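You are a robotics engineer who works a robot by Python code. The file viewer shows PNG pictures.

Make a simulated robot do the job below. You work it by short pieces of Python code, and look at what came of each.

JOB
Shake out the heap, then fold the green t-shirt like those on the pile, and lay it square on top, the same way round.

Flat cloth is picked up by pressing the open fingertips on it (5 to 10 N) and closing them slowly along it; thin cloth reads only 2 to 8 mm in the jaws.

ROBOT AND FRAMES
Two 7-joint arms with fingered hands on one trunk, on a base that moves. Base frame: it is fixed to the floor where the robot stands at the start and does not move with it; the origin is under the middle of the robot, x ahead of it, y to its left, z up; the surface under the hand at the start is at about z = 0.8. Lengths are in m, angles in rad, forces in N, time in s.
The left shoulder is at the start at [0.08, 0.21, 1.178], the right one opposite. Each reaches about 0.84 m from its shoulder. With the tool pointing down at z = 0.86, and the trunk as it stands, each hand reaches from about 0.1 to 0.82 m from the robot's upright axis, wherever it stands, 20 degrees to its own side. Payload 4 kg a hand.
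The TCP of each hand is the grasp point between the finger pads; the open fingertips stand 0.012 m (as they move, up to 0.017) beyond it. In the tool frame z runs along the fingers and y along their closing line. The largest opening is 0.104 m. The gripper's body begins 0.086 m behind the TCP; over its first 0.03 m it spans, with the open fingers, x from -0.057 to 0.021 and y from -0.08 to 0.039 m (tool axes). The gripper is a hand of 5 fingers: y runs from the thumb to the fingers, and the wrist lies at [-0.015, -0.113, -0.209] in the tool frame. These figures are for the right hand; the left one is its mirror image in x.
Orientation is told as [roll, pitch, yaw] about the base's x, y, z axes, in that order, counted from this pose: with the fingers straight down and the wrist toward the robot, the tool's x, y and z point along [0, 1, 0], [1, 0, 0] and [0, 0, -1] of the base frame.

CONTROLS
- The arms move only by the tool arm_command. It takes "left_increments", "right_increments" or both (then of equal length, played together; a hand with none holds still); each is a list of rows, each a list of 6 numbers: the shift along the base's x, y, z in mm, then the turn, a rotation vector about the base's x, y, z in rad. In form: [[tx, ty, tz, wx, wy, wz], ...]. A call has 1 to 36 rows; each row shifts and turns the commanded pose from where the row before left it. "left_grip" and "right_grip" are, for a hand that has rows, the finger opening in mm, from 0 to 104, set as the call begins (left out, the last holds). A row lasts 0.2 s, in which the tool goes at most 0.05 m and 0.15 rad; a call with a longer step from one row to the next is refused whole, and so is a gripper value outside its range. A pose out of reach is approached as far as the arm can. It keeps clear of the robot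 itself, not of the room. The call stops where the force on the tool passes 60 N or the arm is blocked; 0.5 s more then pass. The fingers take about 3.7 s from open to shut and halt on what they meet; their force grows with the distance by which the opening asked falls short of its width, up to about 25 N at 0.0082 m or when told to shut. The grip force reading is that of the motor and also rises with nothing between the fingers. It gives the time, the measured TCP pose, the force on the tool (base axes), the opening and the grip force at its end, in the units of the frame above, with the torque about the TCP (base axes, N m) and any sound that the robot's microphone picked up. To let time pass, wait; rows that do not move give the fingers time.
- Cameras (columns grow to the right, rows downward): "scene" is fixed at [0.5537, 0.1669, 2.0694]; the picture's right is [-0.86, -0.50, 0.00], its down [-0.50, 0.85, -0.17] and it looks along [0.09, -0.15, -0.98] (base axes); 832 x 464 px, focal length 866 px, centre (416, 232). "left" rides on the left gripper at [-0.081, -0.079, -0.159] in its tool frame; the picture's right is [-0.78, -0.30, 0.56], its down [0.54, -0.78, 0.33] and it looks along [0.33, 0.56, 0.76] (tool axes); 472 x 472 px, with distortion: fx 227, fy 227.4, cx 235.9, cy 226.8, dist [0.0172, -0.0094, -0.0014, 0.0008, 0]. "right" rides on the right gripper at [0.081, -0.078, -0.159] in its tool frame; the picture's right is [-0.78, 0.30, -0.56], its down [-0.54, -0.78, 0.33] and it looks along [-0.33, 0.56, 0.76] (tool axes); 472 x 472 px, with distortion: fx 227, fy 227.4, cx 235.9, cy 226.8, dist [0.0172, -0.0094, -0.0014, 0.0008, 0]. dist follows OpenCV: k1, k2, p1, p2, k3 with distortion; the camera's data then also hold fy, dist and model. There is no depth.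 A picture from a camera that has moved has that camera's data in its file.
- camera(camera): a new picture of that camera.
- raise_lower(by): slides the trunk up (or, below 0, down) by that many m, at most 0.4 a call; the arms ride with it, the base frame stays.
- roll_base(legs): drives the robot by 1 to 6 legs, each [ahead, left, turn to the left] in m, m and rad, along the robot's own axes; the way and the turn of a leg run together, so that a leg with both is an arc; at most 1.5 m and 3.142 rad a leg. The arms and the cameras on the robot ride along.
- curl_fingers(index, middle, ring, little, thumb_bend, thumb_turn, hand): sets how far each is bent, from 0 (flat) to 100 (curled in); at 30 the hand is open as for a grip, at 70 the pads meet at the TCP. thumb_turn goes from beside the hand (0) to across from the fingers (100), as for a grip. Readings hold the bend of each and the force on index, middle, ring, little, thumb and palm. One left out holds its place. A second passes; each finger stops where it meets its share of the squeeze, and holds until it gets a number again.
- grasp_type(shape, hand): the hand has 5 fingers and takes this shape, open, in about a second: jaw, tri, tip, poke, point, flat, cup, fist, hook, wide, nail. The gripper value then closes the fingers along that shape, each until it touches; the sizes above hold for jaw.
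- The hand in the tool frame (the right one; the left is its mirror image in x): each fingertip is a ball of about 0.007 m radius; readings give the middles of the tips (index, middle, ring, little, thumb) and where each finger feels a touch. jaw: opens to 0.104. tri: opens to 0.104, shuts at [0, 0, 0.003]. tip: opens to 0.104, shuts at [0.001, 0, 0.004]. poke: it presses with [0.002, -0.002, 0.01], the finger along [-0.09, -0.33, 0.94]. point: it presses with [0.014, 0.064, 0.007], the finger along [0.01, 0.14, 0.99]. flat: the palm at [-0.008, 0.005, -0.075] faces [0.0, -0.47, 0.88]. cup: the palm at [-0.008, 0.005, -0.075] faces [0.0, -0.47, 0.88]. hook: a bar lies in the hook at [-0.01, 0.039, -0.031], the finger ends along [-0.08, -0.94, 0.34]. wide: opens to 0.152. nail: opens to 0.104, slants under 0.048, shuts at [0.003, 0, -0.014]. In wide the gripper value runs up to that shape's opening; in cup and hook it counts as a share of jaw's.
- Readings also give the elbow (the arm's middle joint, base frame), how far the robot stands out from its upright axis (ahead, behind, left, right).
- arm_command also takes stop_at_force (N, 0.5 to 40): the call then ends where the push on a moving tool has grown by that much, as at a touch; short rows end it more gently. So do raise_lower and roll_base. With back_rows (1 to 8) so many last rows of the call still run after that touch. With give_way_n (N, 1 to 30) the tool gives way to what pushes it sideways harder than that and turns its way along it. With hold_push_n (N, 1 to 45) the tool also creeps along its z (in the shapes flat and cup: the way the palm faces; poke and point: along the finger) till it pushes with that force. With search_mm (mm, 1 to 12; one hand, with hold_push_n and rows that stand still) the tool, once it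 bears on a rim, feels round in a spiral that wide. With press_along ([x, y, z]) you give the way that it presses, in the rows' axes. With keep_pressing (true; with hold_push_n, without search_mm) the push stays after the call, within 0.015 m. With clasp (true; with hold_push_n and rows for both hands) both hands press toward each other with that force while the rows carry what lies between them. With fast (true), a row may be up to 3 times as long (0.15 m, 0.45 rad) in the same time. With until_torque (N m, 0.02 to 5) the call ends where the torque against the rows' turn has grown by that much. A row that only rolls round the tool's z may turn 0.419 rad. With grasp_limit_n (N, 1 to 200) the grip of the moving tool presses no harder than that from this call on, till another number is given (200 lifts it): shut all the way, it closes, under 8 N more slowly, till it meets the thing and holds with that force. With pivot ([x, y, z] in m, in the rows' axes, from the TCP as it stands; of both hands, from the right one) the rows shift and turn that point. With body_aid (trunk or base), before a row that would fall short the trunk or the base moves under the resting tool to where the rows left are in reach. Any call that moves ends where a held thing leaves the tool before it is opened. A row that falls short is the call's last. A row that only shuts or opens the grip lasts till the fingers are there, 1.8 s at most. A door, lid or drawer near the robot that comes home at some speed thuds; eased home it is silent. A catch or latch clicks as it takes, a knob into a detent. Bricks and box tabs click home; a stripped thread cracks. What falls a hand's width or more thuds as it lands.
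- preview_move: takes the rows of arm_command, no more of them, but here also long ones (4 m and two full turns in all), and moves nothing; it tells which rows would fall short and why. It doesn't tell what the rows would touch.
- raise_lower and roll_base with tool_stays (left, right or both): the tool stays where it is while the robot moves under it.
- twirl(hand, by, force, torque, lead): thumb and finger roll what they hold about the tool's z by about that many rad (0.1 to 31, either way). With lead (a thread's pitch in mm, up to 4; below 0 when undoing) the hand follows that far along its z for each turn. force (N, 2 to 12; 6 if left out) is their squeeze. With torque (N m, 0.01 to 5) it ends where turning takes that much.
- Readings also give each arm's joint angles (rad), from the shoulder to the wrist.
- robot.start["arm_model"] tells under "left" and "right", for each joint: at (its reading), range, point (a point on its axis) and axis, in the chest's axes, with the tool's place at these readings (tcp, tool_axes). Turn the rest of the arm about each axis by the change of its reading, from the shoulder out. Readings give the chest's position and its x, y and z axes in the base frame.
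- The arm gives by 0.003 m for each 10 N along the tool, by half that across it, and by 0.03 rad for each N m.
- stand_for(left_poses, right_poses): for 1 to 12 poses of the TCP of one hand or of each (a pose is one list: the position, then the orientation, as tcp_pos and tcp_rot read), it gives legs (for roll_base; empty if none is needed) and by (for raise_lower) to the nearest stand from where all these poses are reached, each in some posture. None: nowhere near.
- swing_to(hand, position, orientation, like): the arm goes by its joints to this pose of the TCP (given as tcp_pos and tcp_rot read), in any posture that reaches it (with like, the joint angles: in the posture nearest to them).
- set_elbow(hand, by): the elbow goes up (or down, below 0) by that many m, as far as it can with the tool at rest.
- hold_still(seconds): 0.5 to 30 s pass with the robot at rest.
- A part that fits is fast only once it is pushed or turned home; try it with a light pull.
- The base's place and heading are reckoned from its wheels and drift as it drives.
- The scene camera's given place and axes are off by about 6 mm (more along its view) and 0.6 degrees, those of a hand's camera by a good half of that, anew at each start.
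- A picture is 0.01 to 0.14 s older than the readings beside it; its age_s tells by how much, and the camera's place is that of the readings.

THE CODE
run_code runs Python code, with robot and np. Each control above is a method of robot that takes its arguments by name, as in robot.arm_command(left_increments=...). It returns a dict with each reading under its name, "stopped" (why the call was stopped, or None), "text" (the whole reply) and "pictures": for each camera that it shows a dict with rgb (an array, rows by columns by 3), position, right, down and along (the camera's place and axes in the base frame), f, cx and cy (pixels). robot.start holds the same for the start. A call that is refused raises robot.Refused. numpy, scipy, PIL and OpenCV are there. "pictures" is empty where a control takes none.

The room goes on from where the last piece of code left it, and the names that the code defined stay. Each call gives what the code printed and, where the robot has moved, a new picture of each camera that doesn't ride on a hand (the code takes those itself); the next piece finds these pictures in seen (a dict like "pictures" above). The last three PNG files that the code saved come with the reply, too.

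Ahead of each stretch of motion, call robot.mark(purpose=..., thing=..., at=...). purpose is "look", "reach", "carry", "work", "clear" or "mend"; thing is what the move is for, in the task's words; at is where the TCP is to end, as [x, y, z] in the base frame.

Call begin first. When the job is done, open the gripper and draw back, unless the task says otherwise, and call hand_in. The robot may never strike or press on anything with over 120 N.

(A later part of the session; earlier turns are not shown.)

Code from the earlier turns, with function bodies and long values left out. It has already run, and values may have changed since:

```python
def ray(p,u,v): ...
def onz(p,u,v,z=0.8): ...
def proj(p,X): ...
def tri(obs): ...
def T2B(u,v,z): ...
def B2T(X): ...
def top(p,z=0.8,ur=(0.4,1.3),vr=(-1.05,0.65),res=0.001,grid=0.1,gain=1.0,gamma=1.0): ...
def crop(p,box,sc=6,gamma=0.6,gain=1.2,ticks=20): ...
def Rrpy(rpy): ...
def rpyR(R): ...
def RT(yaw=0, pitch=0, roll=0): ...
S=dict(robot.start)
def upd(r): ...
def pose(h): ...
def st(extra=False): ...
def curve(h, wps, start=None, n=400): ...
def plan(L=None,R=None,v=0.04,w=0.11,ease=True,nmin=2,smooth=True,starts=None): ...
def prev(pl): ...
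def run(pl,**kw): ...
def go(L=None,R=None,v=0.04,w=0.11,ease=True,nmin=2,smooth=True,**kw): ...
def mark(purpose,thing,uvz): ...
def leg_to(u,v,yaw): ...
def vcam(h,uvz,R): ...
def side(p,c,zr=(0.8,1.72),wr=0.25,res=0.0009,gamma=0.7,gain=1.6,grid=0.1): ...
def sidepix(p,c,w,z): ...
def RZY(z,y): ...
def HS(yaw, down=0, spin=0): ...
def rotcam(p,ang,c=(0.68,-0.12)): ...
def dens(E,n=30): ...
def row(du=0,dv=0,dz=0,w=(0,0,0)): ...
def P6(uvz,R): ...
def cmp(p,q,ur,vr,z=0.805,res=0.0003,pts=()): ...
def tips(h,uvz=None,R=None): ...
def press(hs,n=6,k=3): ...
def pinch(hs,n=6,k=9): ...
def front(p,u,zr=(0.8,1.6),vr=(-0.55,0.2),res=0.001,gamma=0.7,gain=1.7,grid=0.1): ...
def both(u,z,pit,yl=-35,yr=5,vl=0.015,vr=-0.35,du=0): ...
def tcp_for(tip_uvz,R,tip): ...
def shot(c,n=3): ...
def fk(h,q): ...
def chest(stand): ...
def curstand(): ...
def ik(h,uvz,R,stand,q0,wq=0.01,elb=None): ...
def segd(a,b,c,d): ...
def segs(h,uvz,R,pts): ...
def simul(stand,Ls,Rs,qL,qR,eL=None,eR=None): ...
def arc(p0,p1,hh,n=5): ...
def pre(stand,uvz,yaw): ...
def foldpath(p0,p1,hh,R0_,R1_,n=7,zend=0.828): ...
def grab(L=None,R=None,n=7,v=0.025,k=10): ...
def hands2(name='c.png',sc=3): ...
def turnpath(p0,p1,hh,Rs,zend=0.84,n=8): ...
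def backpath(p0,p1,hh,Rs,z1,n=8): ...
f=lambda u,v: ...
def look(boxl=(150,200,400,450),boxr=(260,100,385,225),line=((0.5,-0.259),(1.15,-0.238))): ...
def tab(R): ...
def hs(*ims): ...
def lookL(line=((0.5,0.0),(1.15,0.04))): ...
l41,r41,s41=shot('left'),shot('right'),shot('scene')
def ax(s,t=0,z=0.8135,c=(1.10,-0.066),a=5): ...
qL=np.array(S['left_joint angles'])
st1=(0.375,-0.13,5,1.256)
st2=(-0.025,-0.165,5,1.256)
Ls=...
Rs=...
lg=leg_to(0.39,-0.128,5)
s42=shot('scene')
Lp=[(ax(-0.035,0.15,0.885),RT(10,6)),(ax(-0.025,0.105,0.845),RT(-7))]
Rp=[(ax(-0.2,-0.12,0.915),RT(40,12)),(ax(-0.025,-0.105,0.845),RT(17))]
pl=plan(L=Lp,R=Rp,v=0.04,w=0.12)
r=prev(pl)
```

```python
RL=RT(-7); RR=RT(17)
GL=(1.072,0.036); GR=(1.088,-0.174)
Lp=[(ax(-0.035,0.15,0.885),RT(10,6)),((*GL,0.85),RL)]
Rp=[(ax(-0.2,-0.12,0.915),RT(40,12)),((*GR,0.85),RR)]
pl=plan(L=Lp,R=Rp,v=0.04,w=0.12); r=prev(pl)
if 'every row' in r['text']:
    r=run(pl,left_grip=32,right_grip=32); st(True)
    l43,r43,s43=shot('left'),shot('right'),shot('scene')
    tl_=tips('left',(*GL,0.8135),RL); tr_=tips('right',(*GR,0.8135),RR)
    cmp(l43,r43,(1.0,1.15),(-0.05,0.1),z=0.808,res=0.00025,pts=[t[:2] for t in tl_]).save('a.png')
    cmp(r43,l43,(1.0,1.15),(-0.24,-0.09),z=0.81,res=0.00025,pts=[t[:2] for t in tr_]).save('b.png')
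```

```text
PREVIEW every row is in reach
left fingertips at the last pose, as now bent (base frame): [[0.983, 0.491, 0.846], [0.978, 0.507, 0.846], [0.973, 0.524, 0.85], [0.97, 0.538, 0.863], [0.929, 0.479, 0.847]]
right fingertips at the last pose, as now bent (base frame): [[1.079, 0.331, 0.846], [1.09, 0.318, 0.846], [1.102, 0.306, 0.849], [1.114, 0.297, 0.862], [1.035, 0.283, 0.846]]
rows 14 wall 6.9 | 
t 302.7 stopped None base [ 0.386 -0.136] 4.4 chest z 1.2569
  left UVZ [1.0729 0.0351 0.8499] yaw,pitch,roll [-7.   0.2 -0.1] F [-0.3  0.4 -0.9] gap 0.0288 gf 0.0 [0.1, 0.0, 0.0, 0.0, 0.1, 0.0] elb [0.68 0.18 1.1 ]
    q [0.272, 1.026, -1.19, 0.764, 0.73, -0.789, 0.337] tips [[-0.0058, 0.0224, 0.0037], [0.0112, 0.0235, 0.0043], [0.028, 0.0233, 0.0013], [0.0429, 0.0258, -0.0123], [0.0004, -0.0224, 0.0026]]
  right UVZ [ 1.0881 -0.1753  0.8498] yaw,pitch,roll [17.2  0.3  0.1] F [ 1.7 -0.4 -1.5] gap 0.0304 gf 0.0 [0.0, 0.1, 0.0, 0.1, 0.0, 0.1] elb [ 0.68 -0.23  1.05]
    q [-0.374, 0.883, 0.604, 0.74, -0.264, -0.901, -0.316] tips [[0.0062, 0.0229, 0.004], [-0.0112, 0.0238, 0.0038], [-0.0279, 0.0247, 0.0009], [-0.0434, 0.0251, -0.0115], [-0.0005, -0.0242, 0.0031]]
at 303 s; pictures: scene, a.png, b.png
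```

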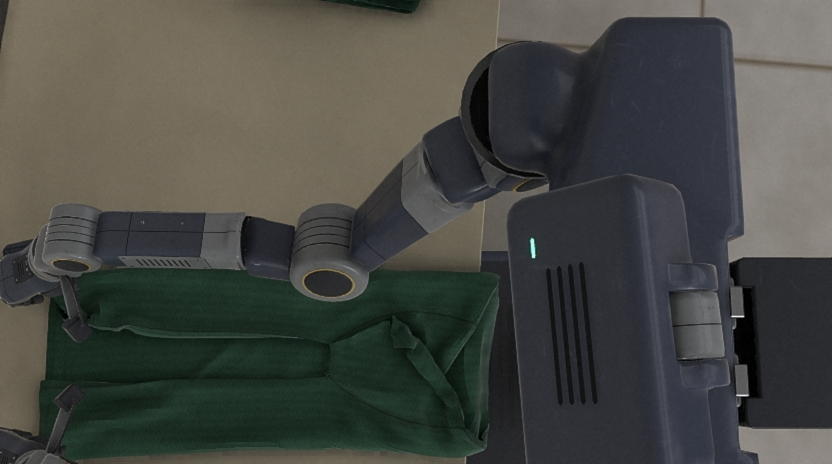

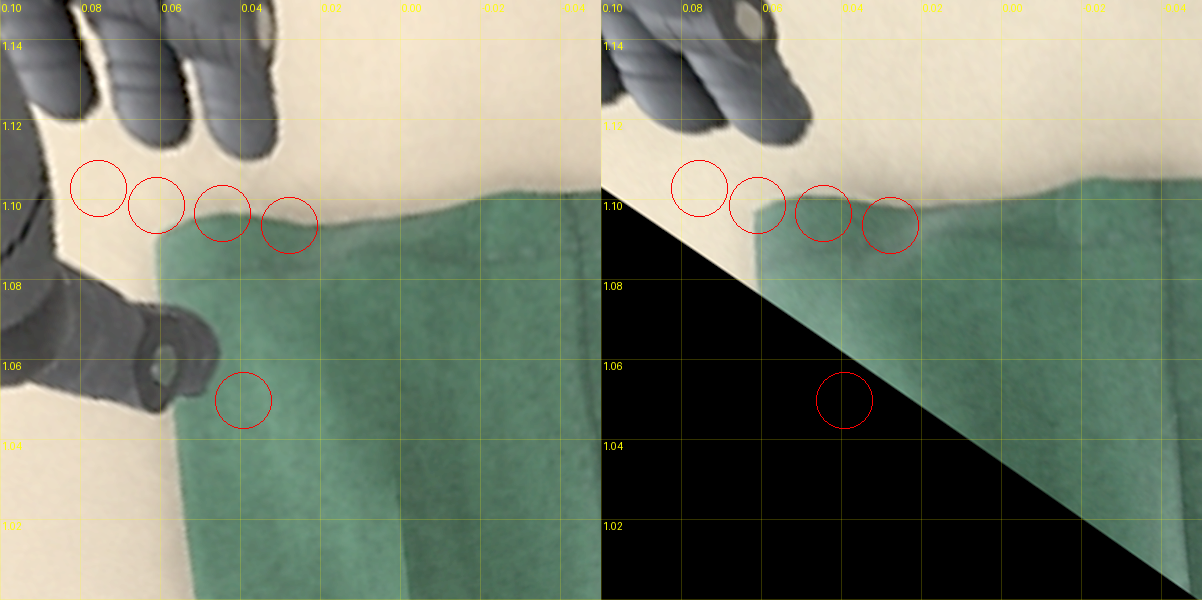

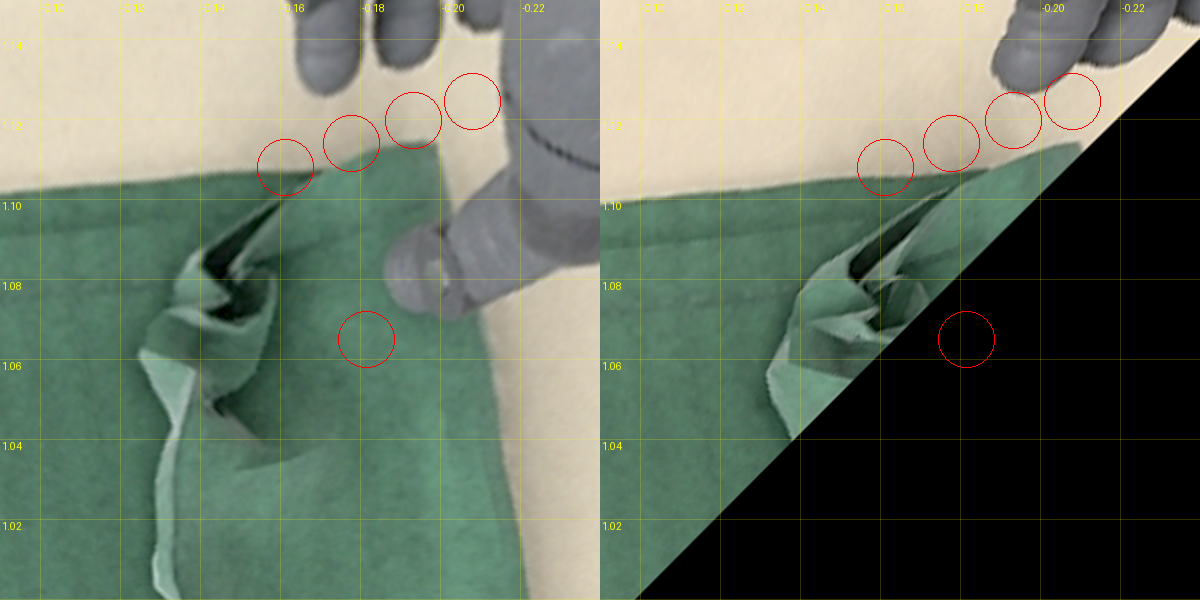

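```python
GL=(1.072,0.036); GR=(1.085,-0.175)
ok=grab(L=[((*GL,0.815),RL)],R=[((*GR,0.815),RR)],k=8); print(ok)
l,r_=hands2('c.png')
```

```text
rows 3 wall 11.3 | 
rows 3 wall 18.8 | 
t 304.9 stopped None base [ 0.386 -0.136] 4.4 chest z 1.257
  left UVZ [1.0715 0.0359 0.8117] yaw,pitch,roll [-7.1 -0.4  0.2] F [-1.3 -0.7  5.3] gap 0.0353 gf 3.7 [0.0, 0.1, 0.0, 0.1, 0.0, 0.0] elb [0.69 0.17 1.09]
  right UVZ [ 1.0851 -0.1747  0.8152] yaw,pitch,roll [16.7 -0.1 -0.3] F [ 0.5 -0.2  7.5] gap 0.0311 gf 0.1 [0.1, 0.0, 0.0, 0.0, 0.0, 0.0] elb [ 0.68 -0.24  1.05]
rows 8 wall 76.2 | 
t 308.4 stopped None base [ 0.386 -0.136] 4.4 chest z 1.257
  left UVZ [1.0724 0.0344 0.8121] yaw,pitch,roll [-7.   0.3 -0. ] F [-2.6 -0.9  6.2] gap 0.0004 gf 25.1 [3.6, 0.0, 0.1, 0.0, 0.0, 0.0] elb [0.68 0.17 1.09]
    q [0.206, 0.991, -1.169, 0.62, 0.744, -0.677, 0.284] tips [[-0.0099, 0.0096, 0.0047], [0.0125, 0.007, 0.0046], [0.0282, 0.0026, 0.001], [0.0429, 0.0029, -0.0117], [0.0006, 0.0007, -0.0006]]
  right UVZ [ 1.0854 -0.1748  0.8158] yaw,pitch,roll [16.8  0.1 -0.2] F [-1.3 -0.2  8.5] gap 0.0 gf 24.5 [0.0, 0.0, 0.0, 0.0, 0.1, 0.1] elb [ 0.68 -0.24  1.05]
    q [-0.346, 0.876, 0.593, 0.621, -0.278, -0.789, -0.29] tips [[0.0061, 0.0031, 0.0038], [-0.0132, 0.002, 0.0041], [-0.027, 0.0001, 0.0017], [-0.0432, 0.0025, -0.0112], [-0.0014, -0.0088, 0.0039]]
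True
at 309 s; pictures: scene, c.png
```

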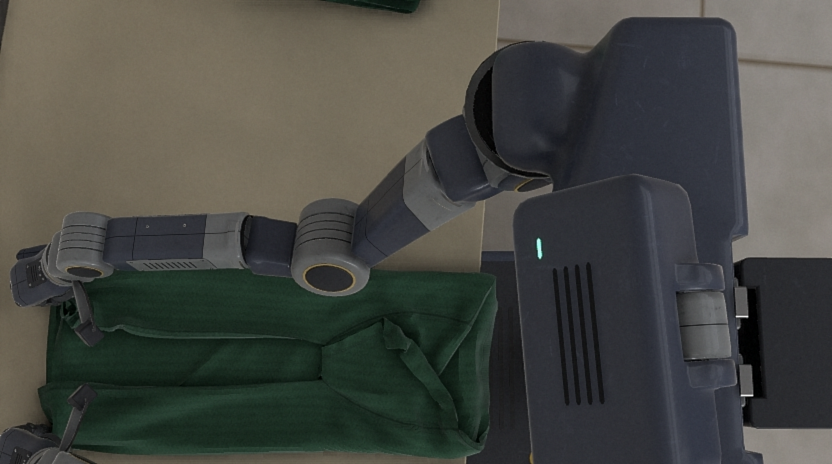

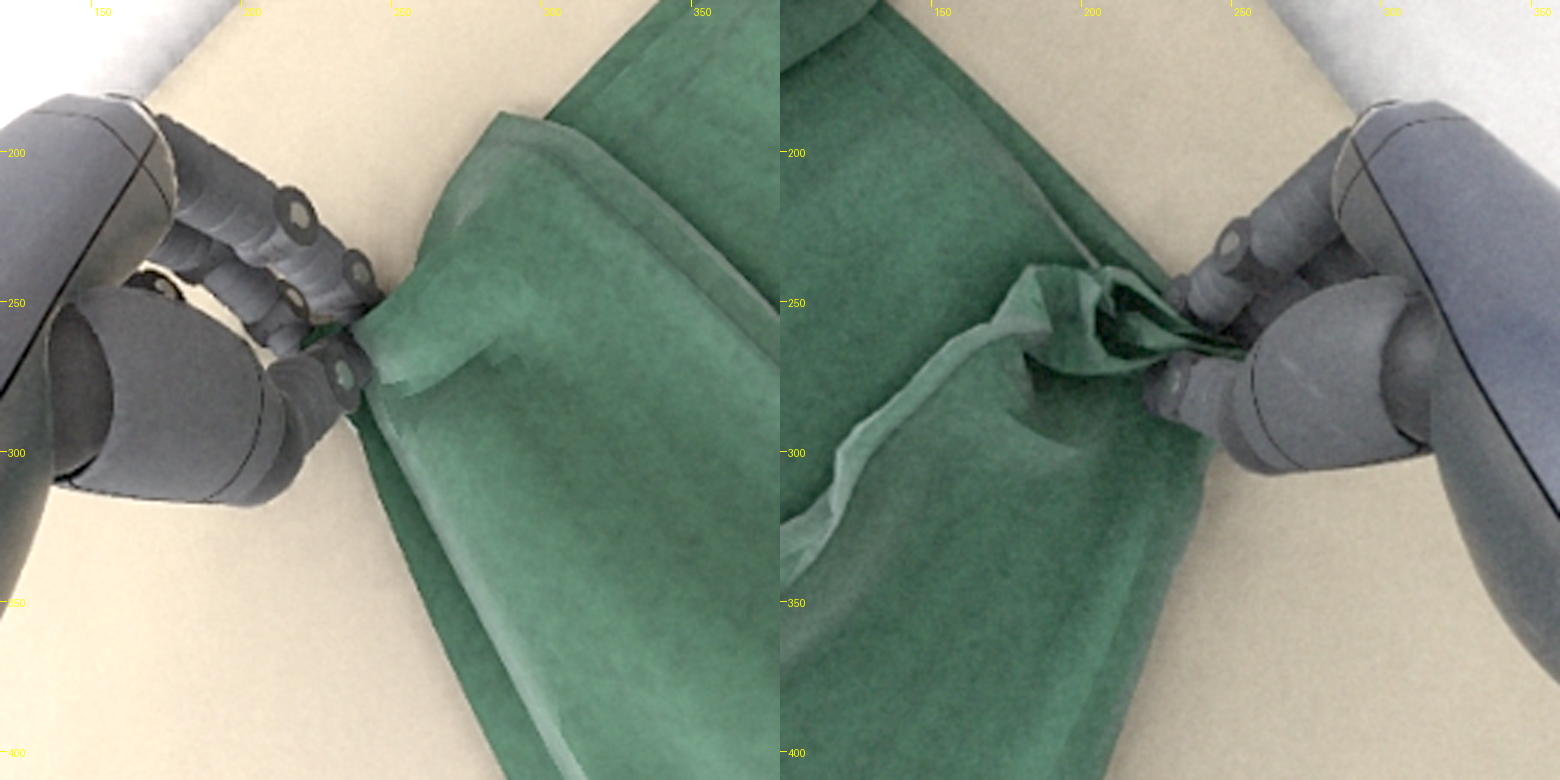

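```python
def pair(u,z,toe,pitch,half=0.105,roll=0,a=5,c=(1.079,-0.0702)):
    s=(u-c[0])/np.cos(np.radians(a))
    return (ax(s,half,z,c,a),RT(a-toe,pitch,-roll)),(ax(s,-half,z,c,a),RT(a+toe,pitch,roll))
def both(seq): 
    ps=[pair(*x) if not isinstance(x,dict) else pair(**x) for x in seq]; return [p[0] for p in ps],[p[1] for p in ps]
mark('work','green t-shirt: fold in half',(0.46,-0.23,0.84))
Lp,Rp=both([(1.072,0.842,12,3),(1.035,0.892,13,10)])
pl=plan(L=Lp,R=Rp,v=0.03); r=prev(pl)
if 'every row' in r['text']:
    r=run(pl); st(True)
    l44,r44,s44=shot('left'),shot('right'),shot('scene')
    hs(crop(l44,(100,100,472,472),2,0.7,1.6,50),crop(r44,(0,100,372,472),2,0.7,1.6,50)).save('c.png')
    top(s44,z=0.808,ur=(0.38,1.18),vr=(-0.35,0.12),res=0.0008,gamma=0.7,gain=1.45,grid=0.05).save('a.png')
```

```text
PREVIEW every row is in reach
left fingertips at the last pose, as now bent (base frame): [[0.924, 0.454, 0.884], [0.918, 0.478, 0.884], [0.906, 0.492, 0.886], [0.902, 0.507, 0.899], [0.915, 0.464, 0.888]]
right fingertips at the last pose, as now bent (base frame): [[1.018, 0.29, 0.883], [1.031, 0.275, 0.883], [1.04, 0.262, 0.886], [1.05, 0.251, 0.899], [1.015, 0.276, 0.881]]
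rows 5 wall 39.5 | 
t 310.5 stopped None base [ 0.386 -0.136] 4.4 chest z 1.2565
  left UVZ [1.0245 0.0318 0.8872] yaw,pitch,roll [-7.8  9.5  0.2] F [ 0.2  1.2 -2.3] gap 0.0 gf 24.6 [0.0, 0.0, 0.1, 0.0, 0.0, 0.1] elb [0.62 0.22 1.06]
    q [0.541, 0.859, -1.253, 1.257, 0.433, -0.852, 0.513] tips [[-0.0149, 0.0058, 0.0047], [0.0105, 0.0084, 0.0056], [0.0275, 0.0015, 0.0009], [0.0427, 0.0022, -0.0124], [-0.0016, 0.0018, -0.0003]]
  right UVZ [ 1.0434 -0.1788  0.8868] yaw,pitch,roll [17.9  9.9 -0.1] F [ 2.6  0.9 -0.9] gap 0.0 gf 25.1 [0.0, 0.1, 0.0, 0.1, 0.0, 0.0] elb [ 0.61 -0.24  1.  ]
    q [-0.527, 0.627, 0.616, 1.223, -0.089, -0.963, -0.358] tips [[0.0061, 0.0031, 0.0038], [-0.0132, 0.002, 0.0041], [-0.027, 0.0001, 0.0017], [-0.0432, 0.0025, -0.0112], [-0.0024, -0.0084, 0.0032]]
at 311 s; pictures: scene, c.png, a.png
```

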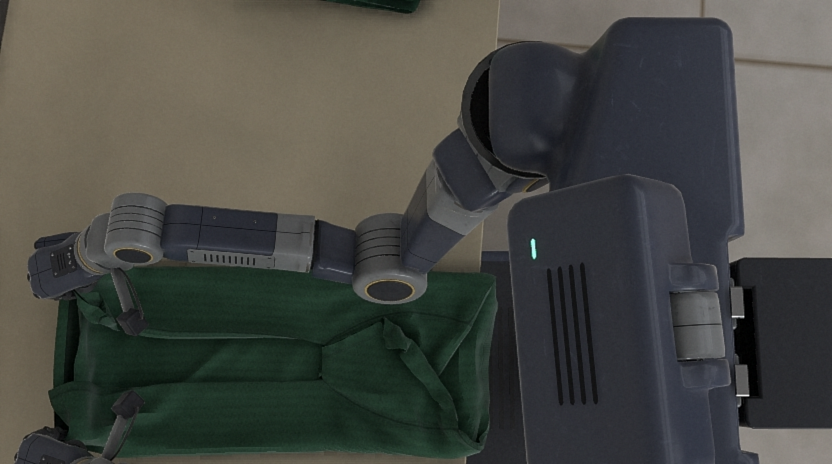

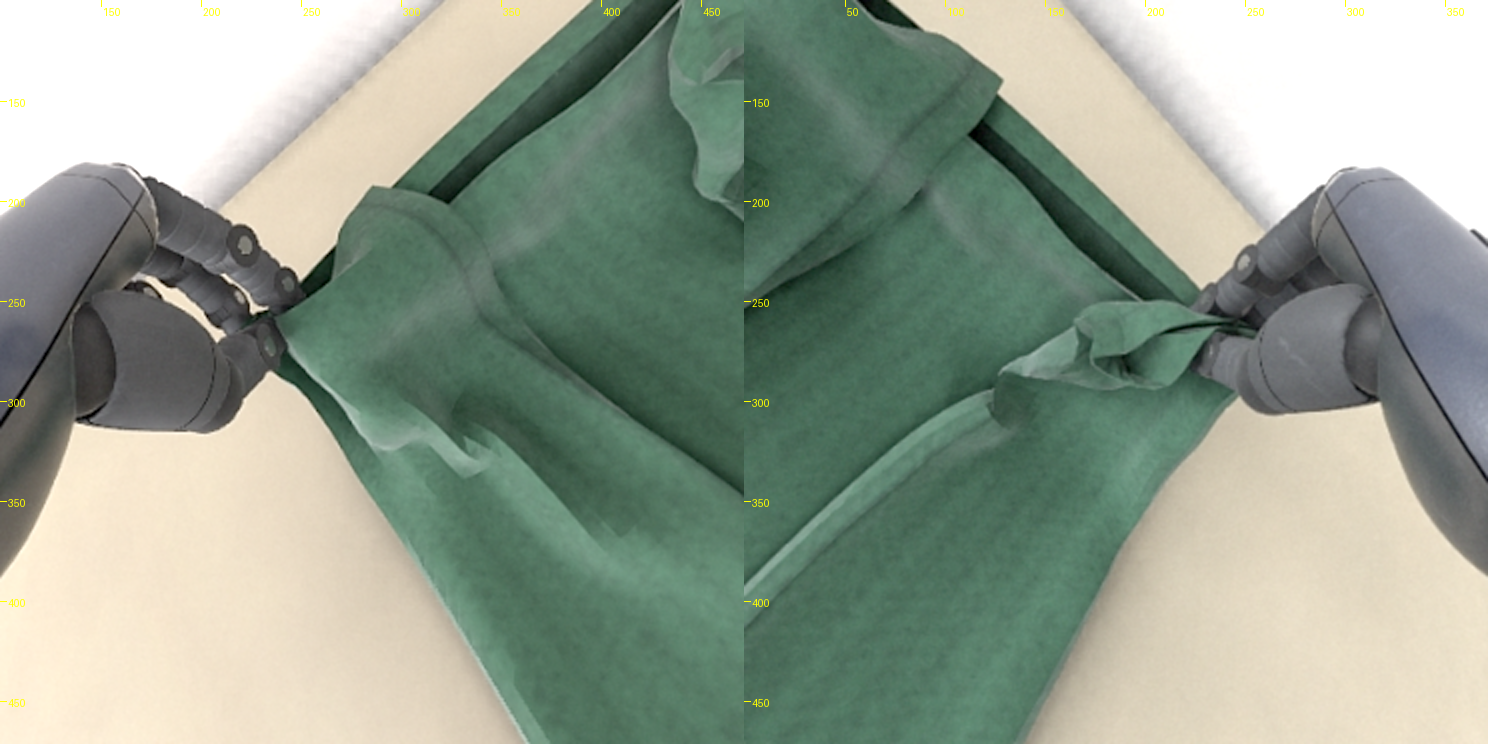

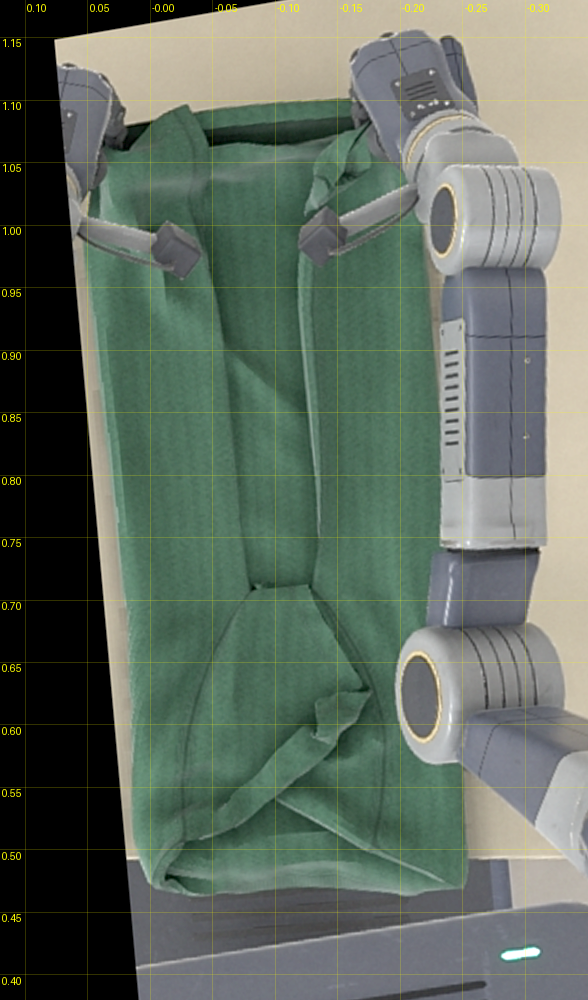

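```python
Lp,Rp=both([(0.985,0.945,14,18),(0.93,0.98,16,24)])
pl=plan(L=Lp,R=Rp,v=0.035); r=prev(pl)
if 'every row' in r['text']:
    r=run(pl); st(True)
    l45,r45,s45=shot('left'),shot('right'),shot('scene')
    hs(crop(l45,(100,100,472,472),2,0.7,1.6,50),crop(r45,(0,100,372,472),2,0.7,1.6,50)).save('c.png')
    top(s45,z=0.808,ur=(0.38,1.18),vr=(-0.35,0.12),res=0.0008,gamma=0.7,gain=1.45,grid=0.05).save('a.png')
```

```text
PREVIEW every row is in reach
left fingertips at the last pose, as now bent (base frame): [[0.835, 0.399, 0.978], [0.83, 0.424, 0.978], [0.819, 0.439, 0.979], [0.811, 0.453, 0.991], [0.826, 0.41, 0.981]]
right fingertips at the last pose, as now bent (base frame): [[0.928, 0.238, 0.978], [0.942, 0.224, 0.977], [0.95, 0.211, 0.979], [0.959, 0.198, 0.992], [0.927, 0.224, 0.974]]
rows 6 wall 37.9 | 
t 312.5 stopped None base [ 0.386 -0.136] 4.4 chest z 1.2566
  left UVZ [0.9214 0.0211 0.9793] yaw,pitch,roll [-11.1  24.2   0.1] F [-0.   0.7 -0.4] gap 0.0 gf 25.6 [0.0, 0.0, 0.0, 0.0, 0.0, 0.0] elb [0.51 0.23 1.  ]
    q [1.002, 0.585, -1.443, 1.915, 0.192, -0.937, 0.463] tips [[-0.0149, 0.0058, 0.0047], [0.0105, 0.0084, 0.0056], [0.0275, 0.0015, 0.0009], [0.0427, 0.0022, -0.0124], [-0.0016, 0.0018, -0.0003]]
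  right UVZ [ 0.9398 -0.1871  0.9807] yaw,pitch,roll [20.9 23.6  0.3] F [ 3.4  1.8 -1.8] gap 0.0 gf 25.2 [0.0, 0.0, 0.1, 0.0, 0.1, 0.0] elb [ 0.52 -0.29  0.96]
    q [-0.698, 0.248, 0.613, 1.89, 0.113, -1.063, -0.271] tips [[0.0061, 0.0031, 0.0038], [-0.0132, 0.002, 0.0041], [-0.027, 0.0001, 0.0017], [-0.0432, 0.0025, -0.0112], [-0.0024, -0.0084, 0.0032]]
at 314 s; pictures: scene, c.png, a.png
```

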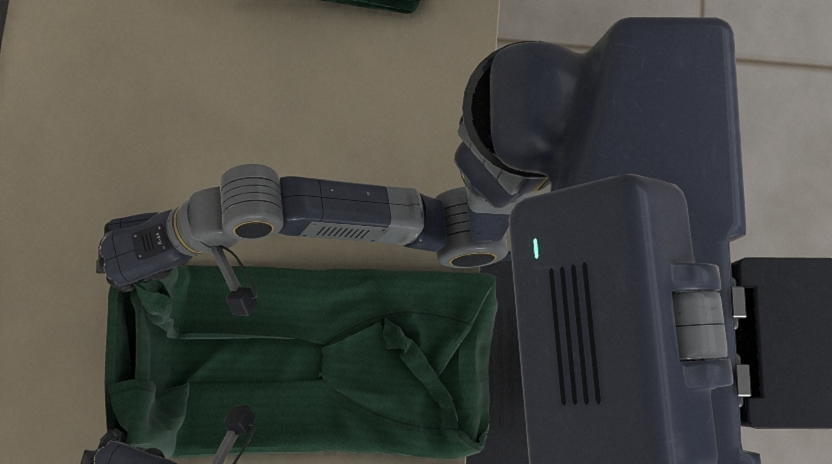

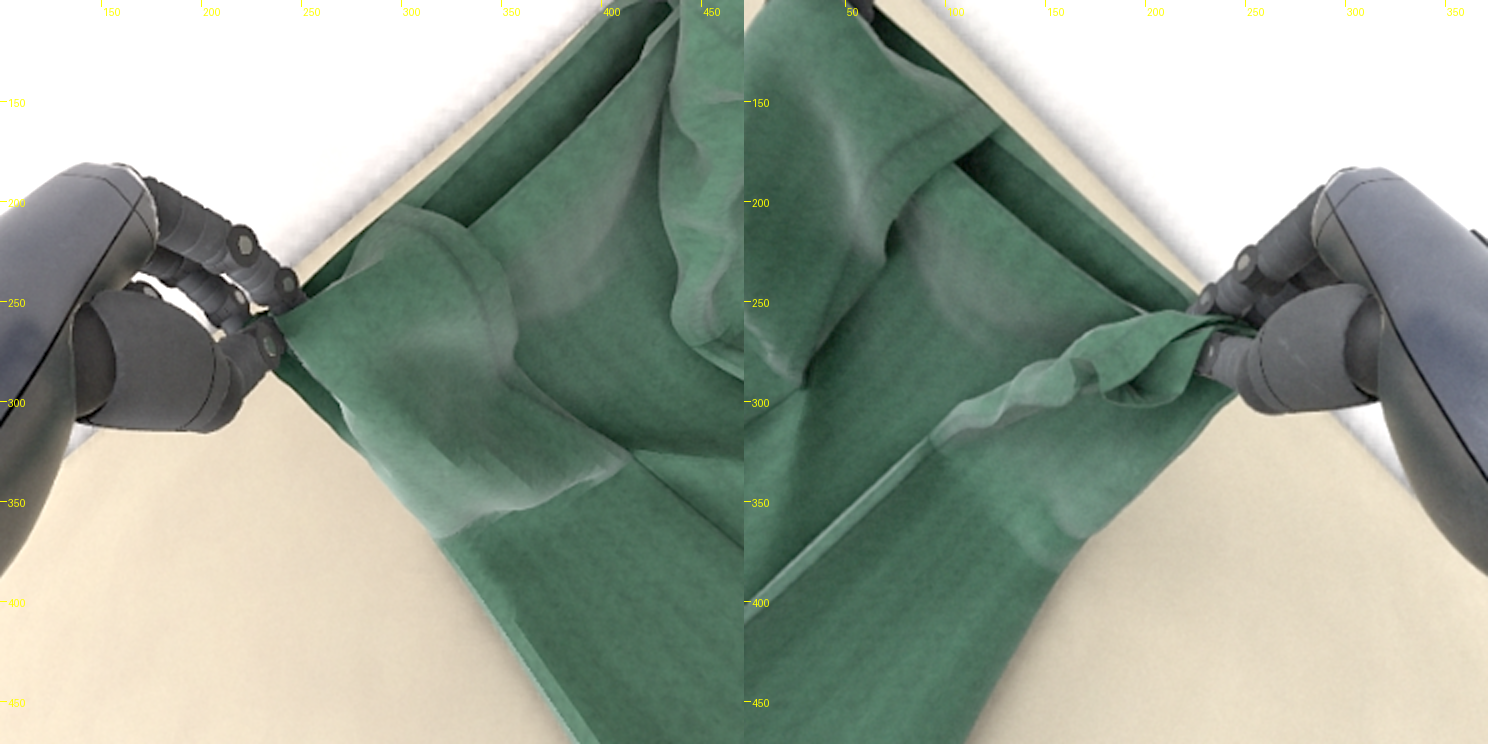

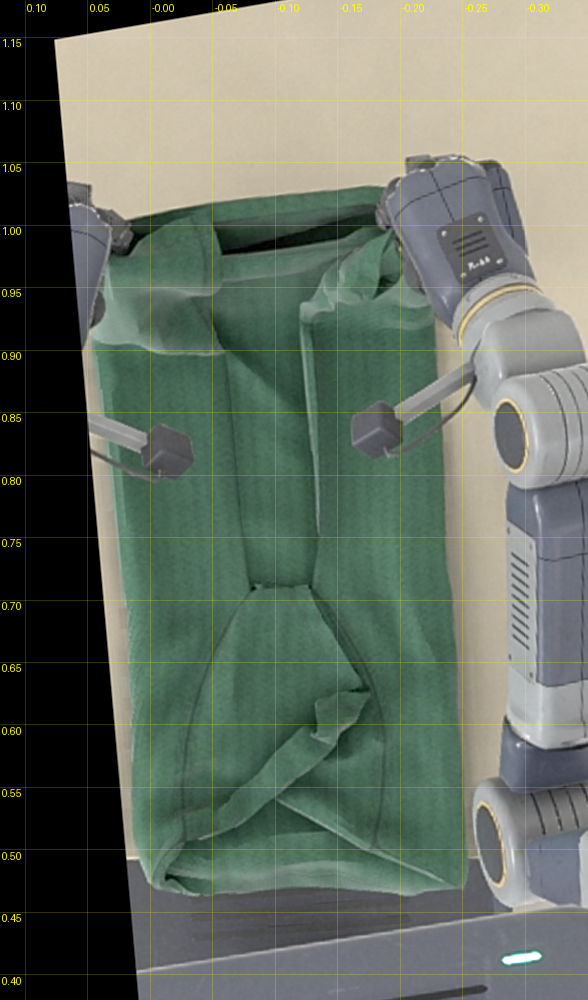

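```python
r=upd(robot.roll_base(legs=[[-0.39,-0.003,0]])); print(r['stopped']); st(True)
l46,r46,s46=shot('left'),shot('right'),shot('scene')
hs(crop(l46,(0,0,472,472),2,0.7,1.6,50),crop(r46,(0,0,472,472),2,0.7,1.6,50)).save('c.png')
top(s46,z=0.812,ur=(0.38,1.0),vr=(-0.35,0.12),res=0.0006,gamma=0.7,gain=1.45,grid=0.05).save('a.png')
```

```text
None
t 316.8 stopped None base [-0.003 -0.169] 4.9 chest z 1.2566
  left UVZ [ 0.5281 -0.0086  0.9791] yaw,pitch,roll [-10.7  24.1  -0. ] F [-1.   0.6 -1.2] gap 0.0 gf 25.1 [0.1, 0.0, 0.0, 0.0, 0.1, 0.0] elb [0.12 0.2  1.  ]
    q [1.004, 0.586, -1.445, 1.916, 0.194, -0.939, 0.463] tips [[-0.0149, 0.0058, 0.0047], [0.0105, 0.0084, 0.0056], [0.0275, 0.0015, 0.0009], [0.0427, 0.0022, -0.0124], [-0.0016, 0.0018, -0.0003]]
  right UVZ [ 0.5481 -0.2172  0.9801] yaw,pitch,roll [21.4 23.9  0.1] F [2.8 0.6 0.2] gap 0.0 gf 24.6 [0.0, 0.0, 0.0, 0.0, 0.0, 0.0] elb [ 0.12 -0.32  0.96]
    q [-0.698, 0.241, 0.613, 1.892, 0.117, -1.052, -0.271] tips [[0.0061, 0.0031, 0.0038], [-0.0132, 0.002, 0.0041], [-0.027, 0.0001, 0.0017], [-0.0432, 0.0025, -0.0112], [-0.0024, -0.0084, 0.0032]]
at 317 s; pictures: scene, c.png, a.png
```

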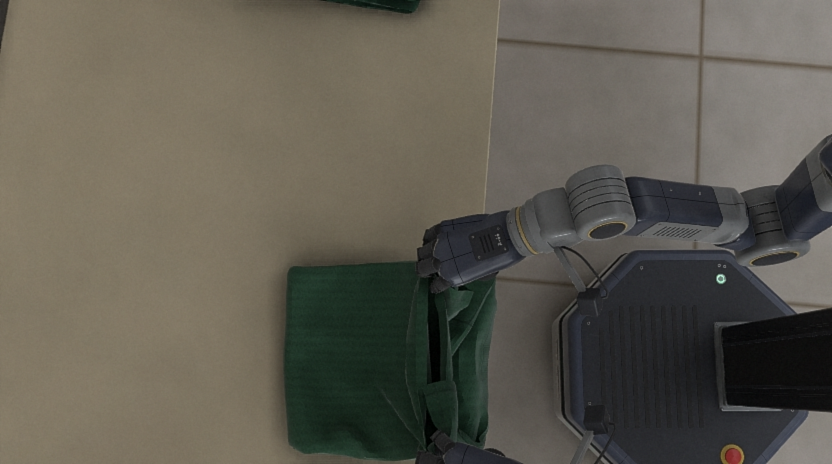

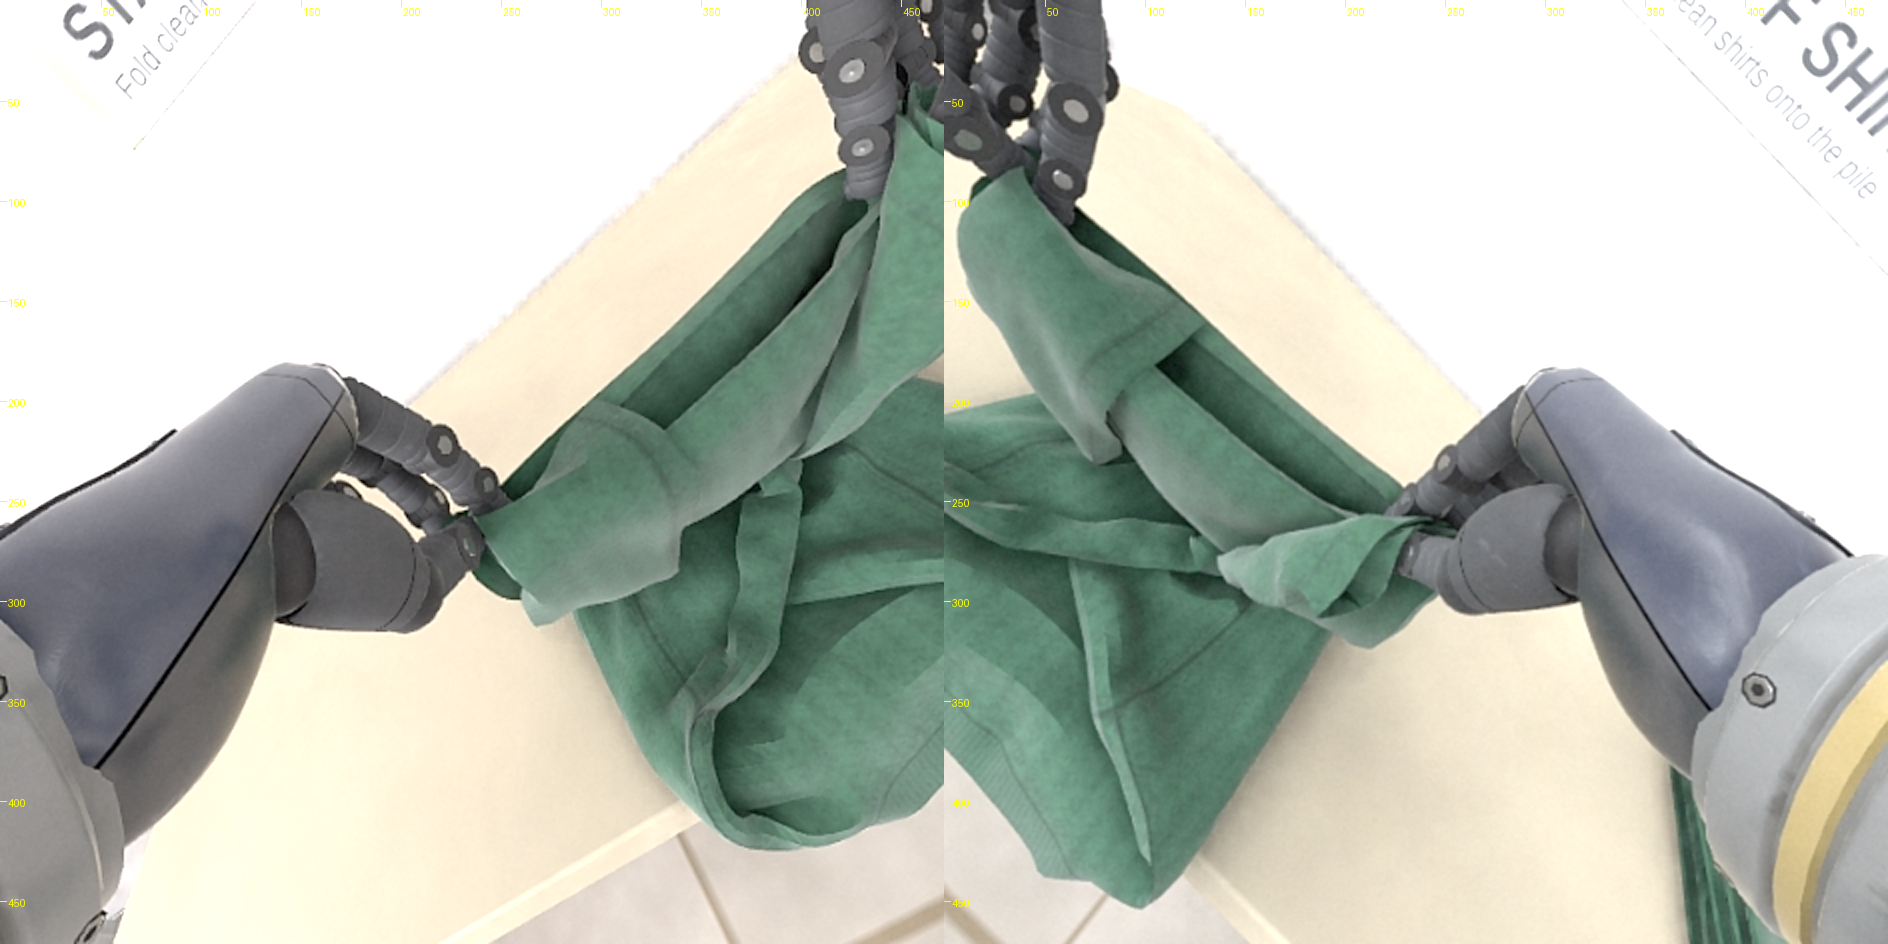

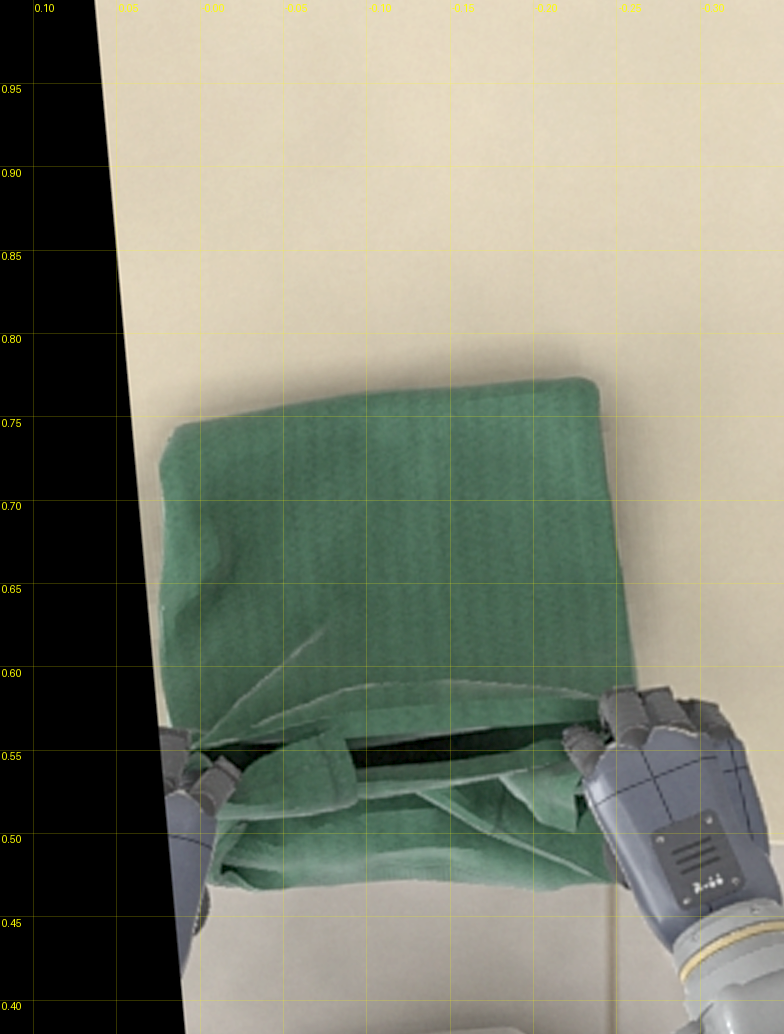

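```python
C2=(0.538,-0.114)
def pr(u,z,toe,pitch,half=0.105,roll=0): return dict(u=u,z=z,toe=toe,pitch=pitch,half=half,roll=roll,a=5,c=C2)
Lp,Rp=both([pr(0.512,0.925,17,31),pr(0.492,0.872,18,38),pr(0.484,0.846,18,40)])
mark('work','green t-shirt: fold in half',Rp[-1][0])
pl=plan(L=Lp,R=Rp,v=0.028); r=prev(pl)
if 'every row' in r['text']:
    r=run(pl); st(True)
def look3(ur=(0.38,0.9),vr=(-0.33,0.1),z=0.815,res=0.0006):
    l,r_,s=shot('left'),shot('right'),shot('scene')
    hs(crop(l,(0,0,472,472),2,0.7,1.5,50),crop(r_,(0,0,472,472),2,0.7,1.5,50)).save('c.png')
    top(s,z=z,ur=ur,vr=vr,res=res,gamma=0.7,gain=1.5,grid=0.05).save('a.png'); return l,r_,s
l47,r47,s47=look3()
```

```text
PREVIEW every row is in reach
left fingertips at the last pose, as now bent (base frame): [[0.446, 0.176, 0.847], [0.443, 0.202, 0.848], [0.431, 0.217, 0.846], [0.421, 0.23, 0.857], [0.437, 0.187, 0.848]]
right fingertips at the last pose, as now bent (base frame): [[0.539, 0.016, 0.845], [0.554, 0.002, 0.844], [0.563, -0.011, 0.845], [0.569, -0.026, 0.857], [0.54, 0.003, 0.839]]
rows 7 wall 69.2 | 
t 318.9 stopped None base [-0.003 -0.169] 4.9 chest z 1.2572
  left UVZ [ 0.4744 -0.0149  0.846 ] yaw,pitch,roll [-12.9  39.7  -0. ] F [ 0.8  0.4 -0.2] gap 0.0 gf 24.7 [0.0, 0.0, 0.1, 0.0, 0.0, 0.0] elb [-0.    0.18  0.99]
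    q [1.859, 0.449, -2.396, 1.641, -1.382, -0.197, 1.742] tips [[-0.0149, 0.0058, 0.0047], [0.011, 0.0087, 0.0052], [0.0275, 0.0015, 0.0009], [0.0427, 0.0022, -0.0124], [-0.0024, 0.0033, -0.0014]]
  right UVZ [ 0.4923 -0.224   0.846 ] yaw,pitch,roll [23.  40.2  0. ] F [1.6 0.9 2.1] gap 0.0 gf 24.8 [0.0, 0.0, 0.1, 0.0, 0.0, 0.0] elb [ 0.02 -0.44  0.98]
    q [-0.77, -0.29, 0.442, 1.625, 0.229, -0.016, -0.105] tips [[0.0061, 0.0031, 0.0038], [-0.0132, 0.002, 0.0041], [-0.027, 0.0001, 0.0017], [-0.0432, 0.0025, -0.0112], [-0.002, -0.0067, 0.0028]]
at 319 s; pictures: scene, c.png, a.png
```

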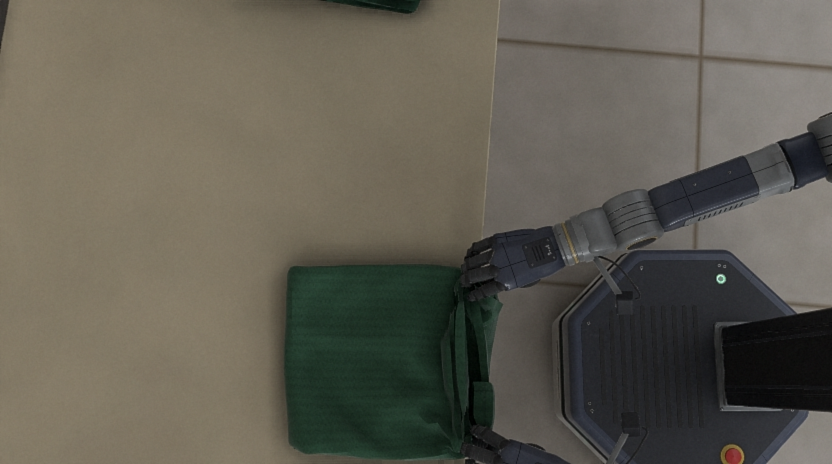

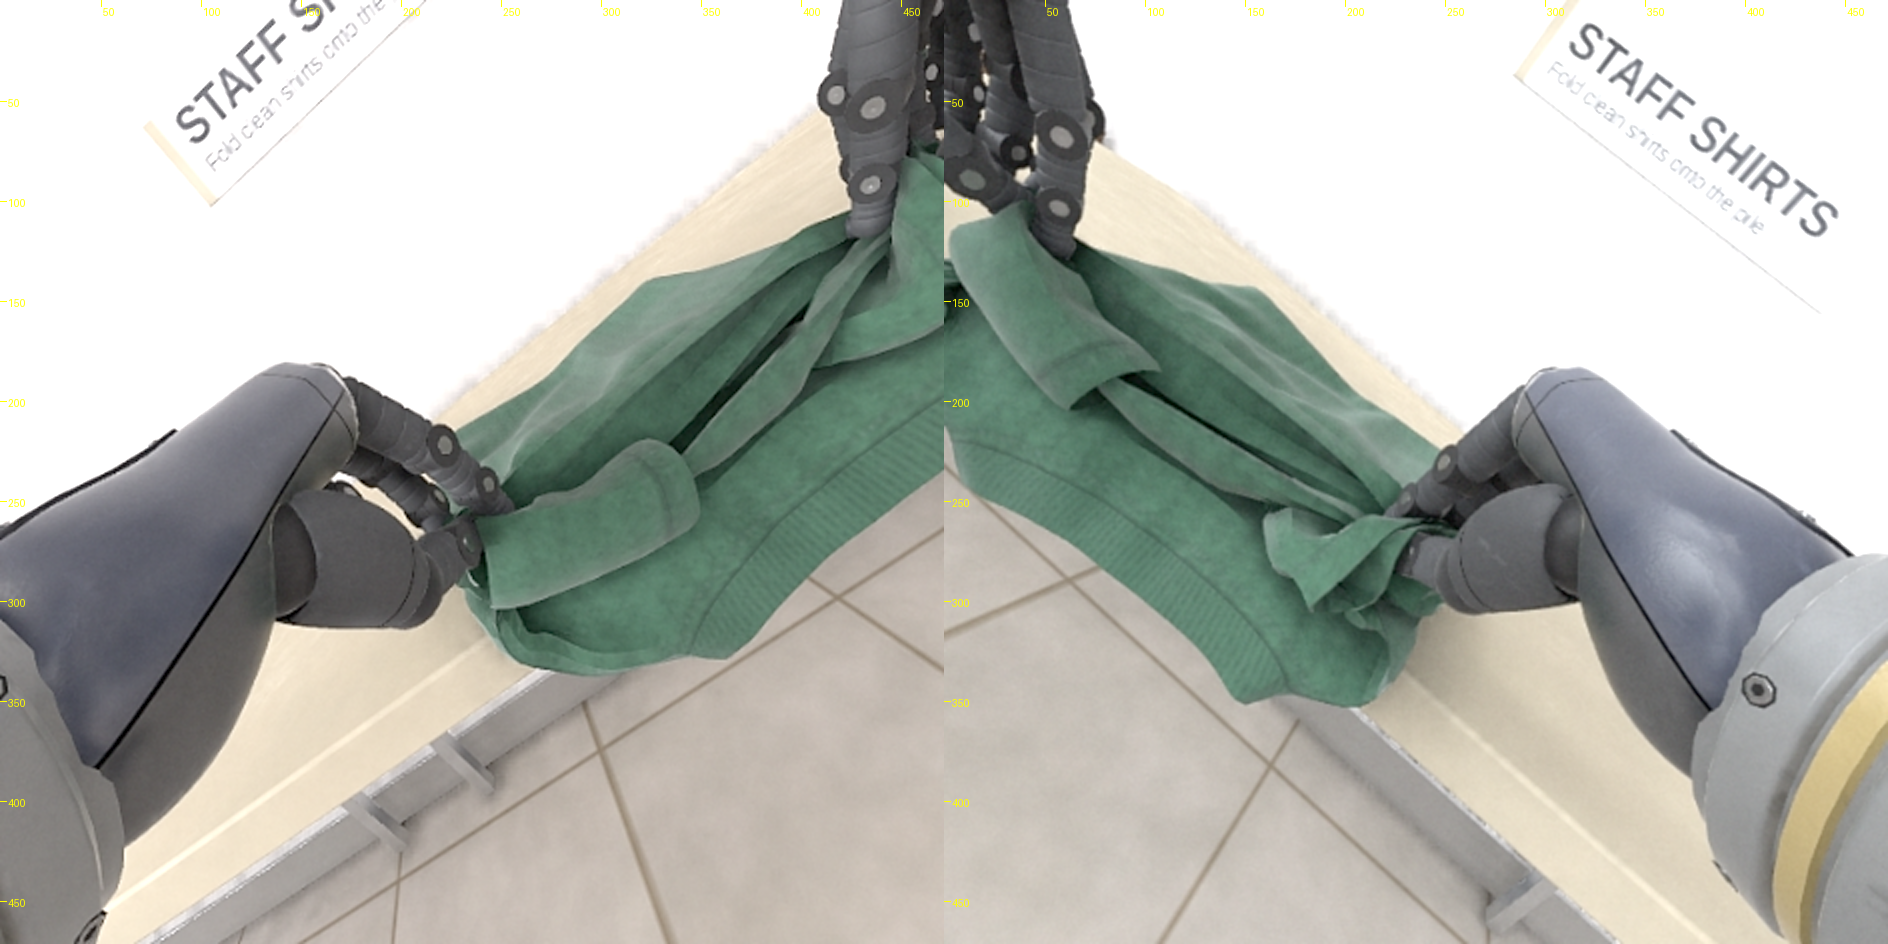

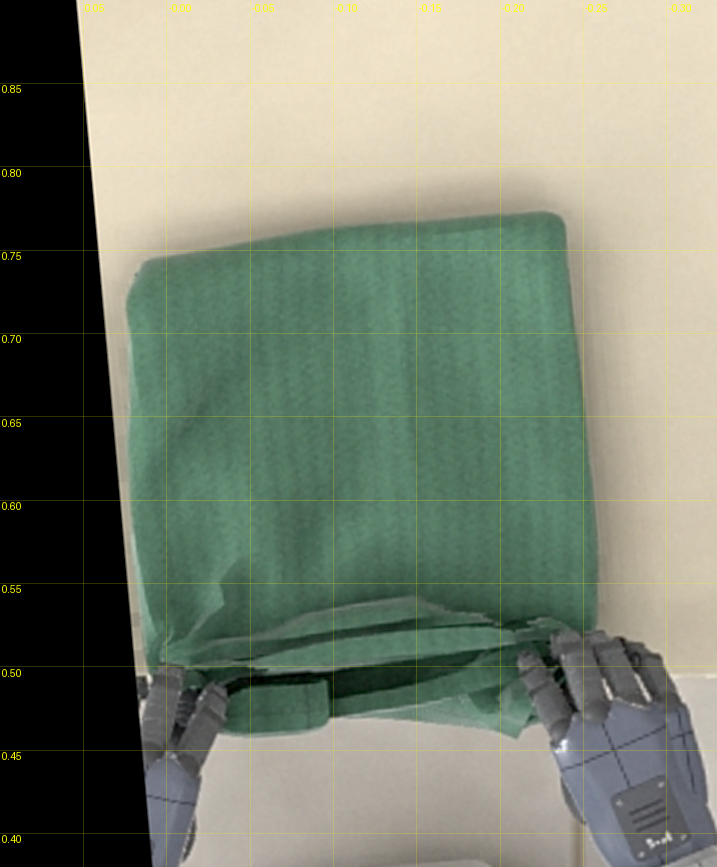

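```python
hs(crop(l47,(200,220,400,380),5,0.7,1.5,20),crop(r47,(90,220,290,380),5,0.7,1.5,20)).save('a.png')
print(np.round(B2T(l47['position']),3),np.round(B2T(r47['position']),3))
for nm,obs in [('left neck',[(l47,362,328),(r47,14,243),(l46,470,385)][:2]),('right neck',[(r47,150,351),(r46,48,436)]),('right corner',[(r47,207,353),(r46,100,452)])]:
    X,e=tri(obs); print(nm,np.round(B2T(X),3),e)
for p,pts in[(l47,[(100,420),(200,350),(240,322)]),(r47,[(300,395),(380,460),(240,348)])]:
    print([np.round(B2T(onz(p,u,v,0.802)),3) for u,v in pts])
def onu(p,u,v,U):
    o,d=ray(p,u,v); o,d=B2T(o),B2T(d); return o+d*(U-o[0])/d[0]
print('bottom of top',np.round(onu(l47,200,383,0.489),3),np.round(onu(r47,280,410,0.489),3))
for U in(0.46,0.47,0.48): print(U,'Lcorner',np.round(onu(l47,270,333,U),3),np.round(onu(l47,300,337,U),3),'Rcorner',np.round(onu(r47,207,353,U),3),np.round(onu(r47,228,340,U),3))
```

```text
[ 0.299 -0.059  0.918] [ 0.312 -0.213  0.916]
left neck [ 0.459 -0.07   0.746] [array([-3.4, -4.1]), array([-4.9,  2.9])]
right neck [ 0.454 -0.212  0.766] [array([-3.5, -2.6]), array([2.8, 2.2])]
right corner [ 0.465 -0.251  0.79 ] [array([1.2, 0.9]), array([-0.9, -1. ])]
[array([0.476, 0.189, 0.802]), array([0.475, 0.059, 0.802]), array([0.475, 0.012, 0.802])]
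[array([ 0.484, -0.333,  0.802]), array([ 0.488, -0.417,  0.802]), array([ 0.479, -0.27 ,  0.802])]
bottom of top [0.489 0.094 0.761] [ 0.489 -0.334  0.775]
0.46 Lcorner [ 0.46  -0.007  0.787] [ 0.46  -0.024  0.767] Rcorner [ 0.46  -0.248  0.793] [ 0.46  -0.253  0.813]
0.47 Lcorner [ 0.47  -0.004  0.779] [ 0.47  -0.022  0.757] Rcorner [ 0.47  -0.251  0.785] [ 0.47  -0.256  0.806]
0.48 Lcorner [ 0.48  -0.001  0.771] [ 0.48  -0.02   0.748] Rcorner [ 0.48  -0.253  0.777] [ 0.48  -0.259  0.799]
at 319 s; pictures: a.png
```

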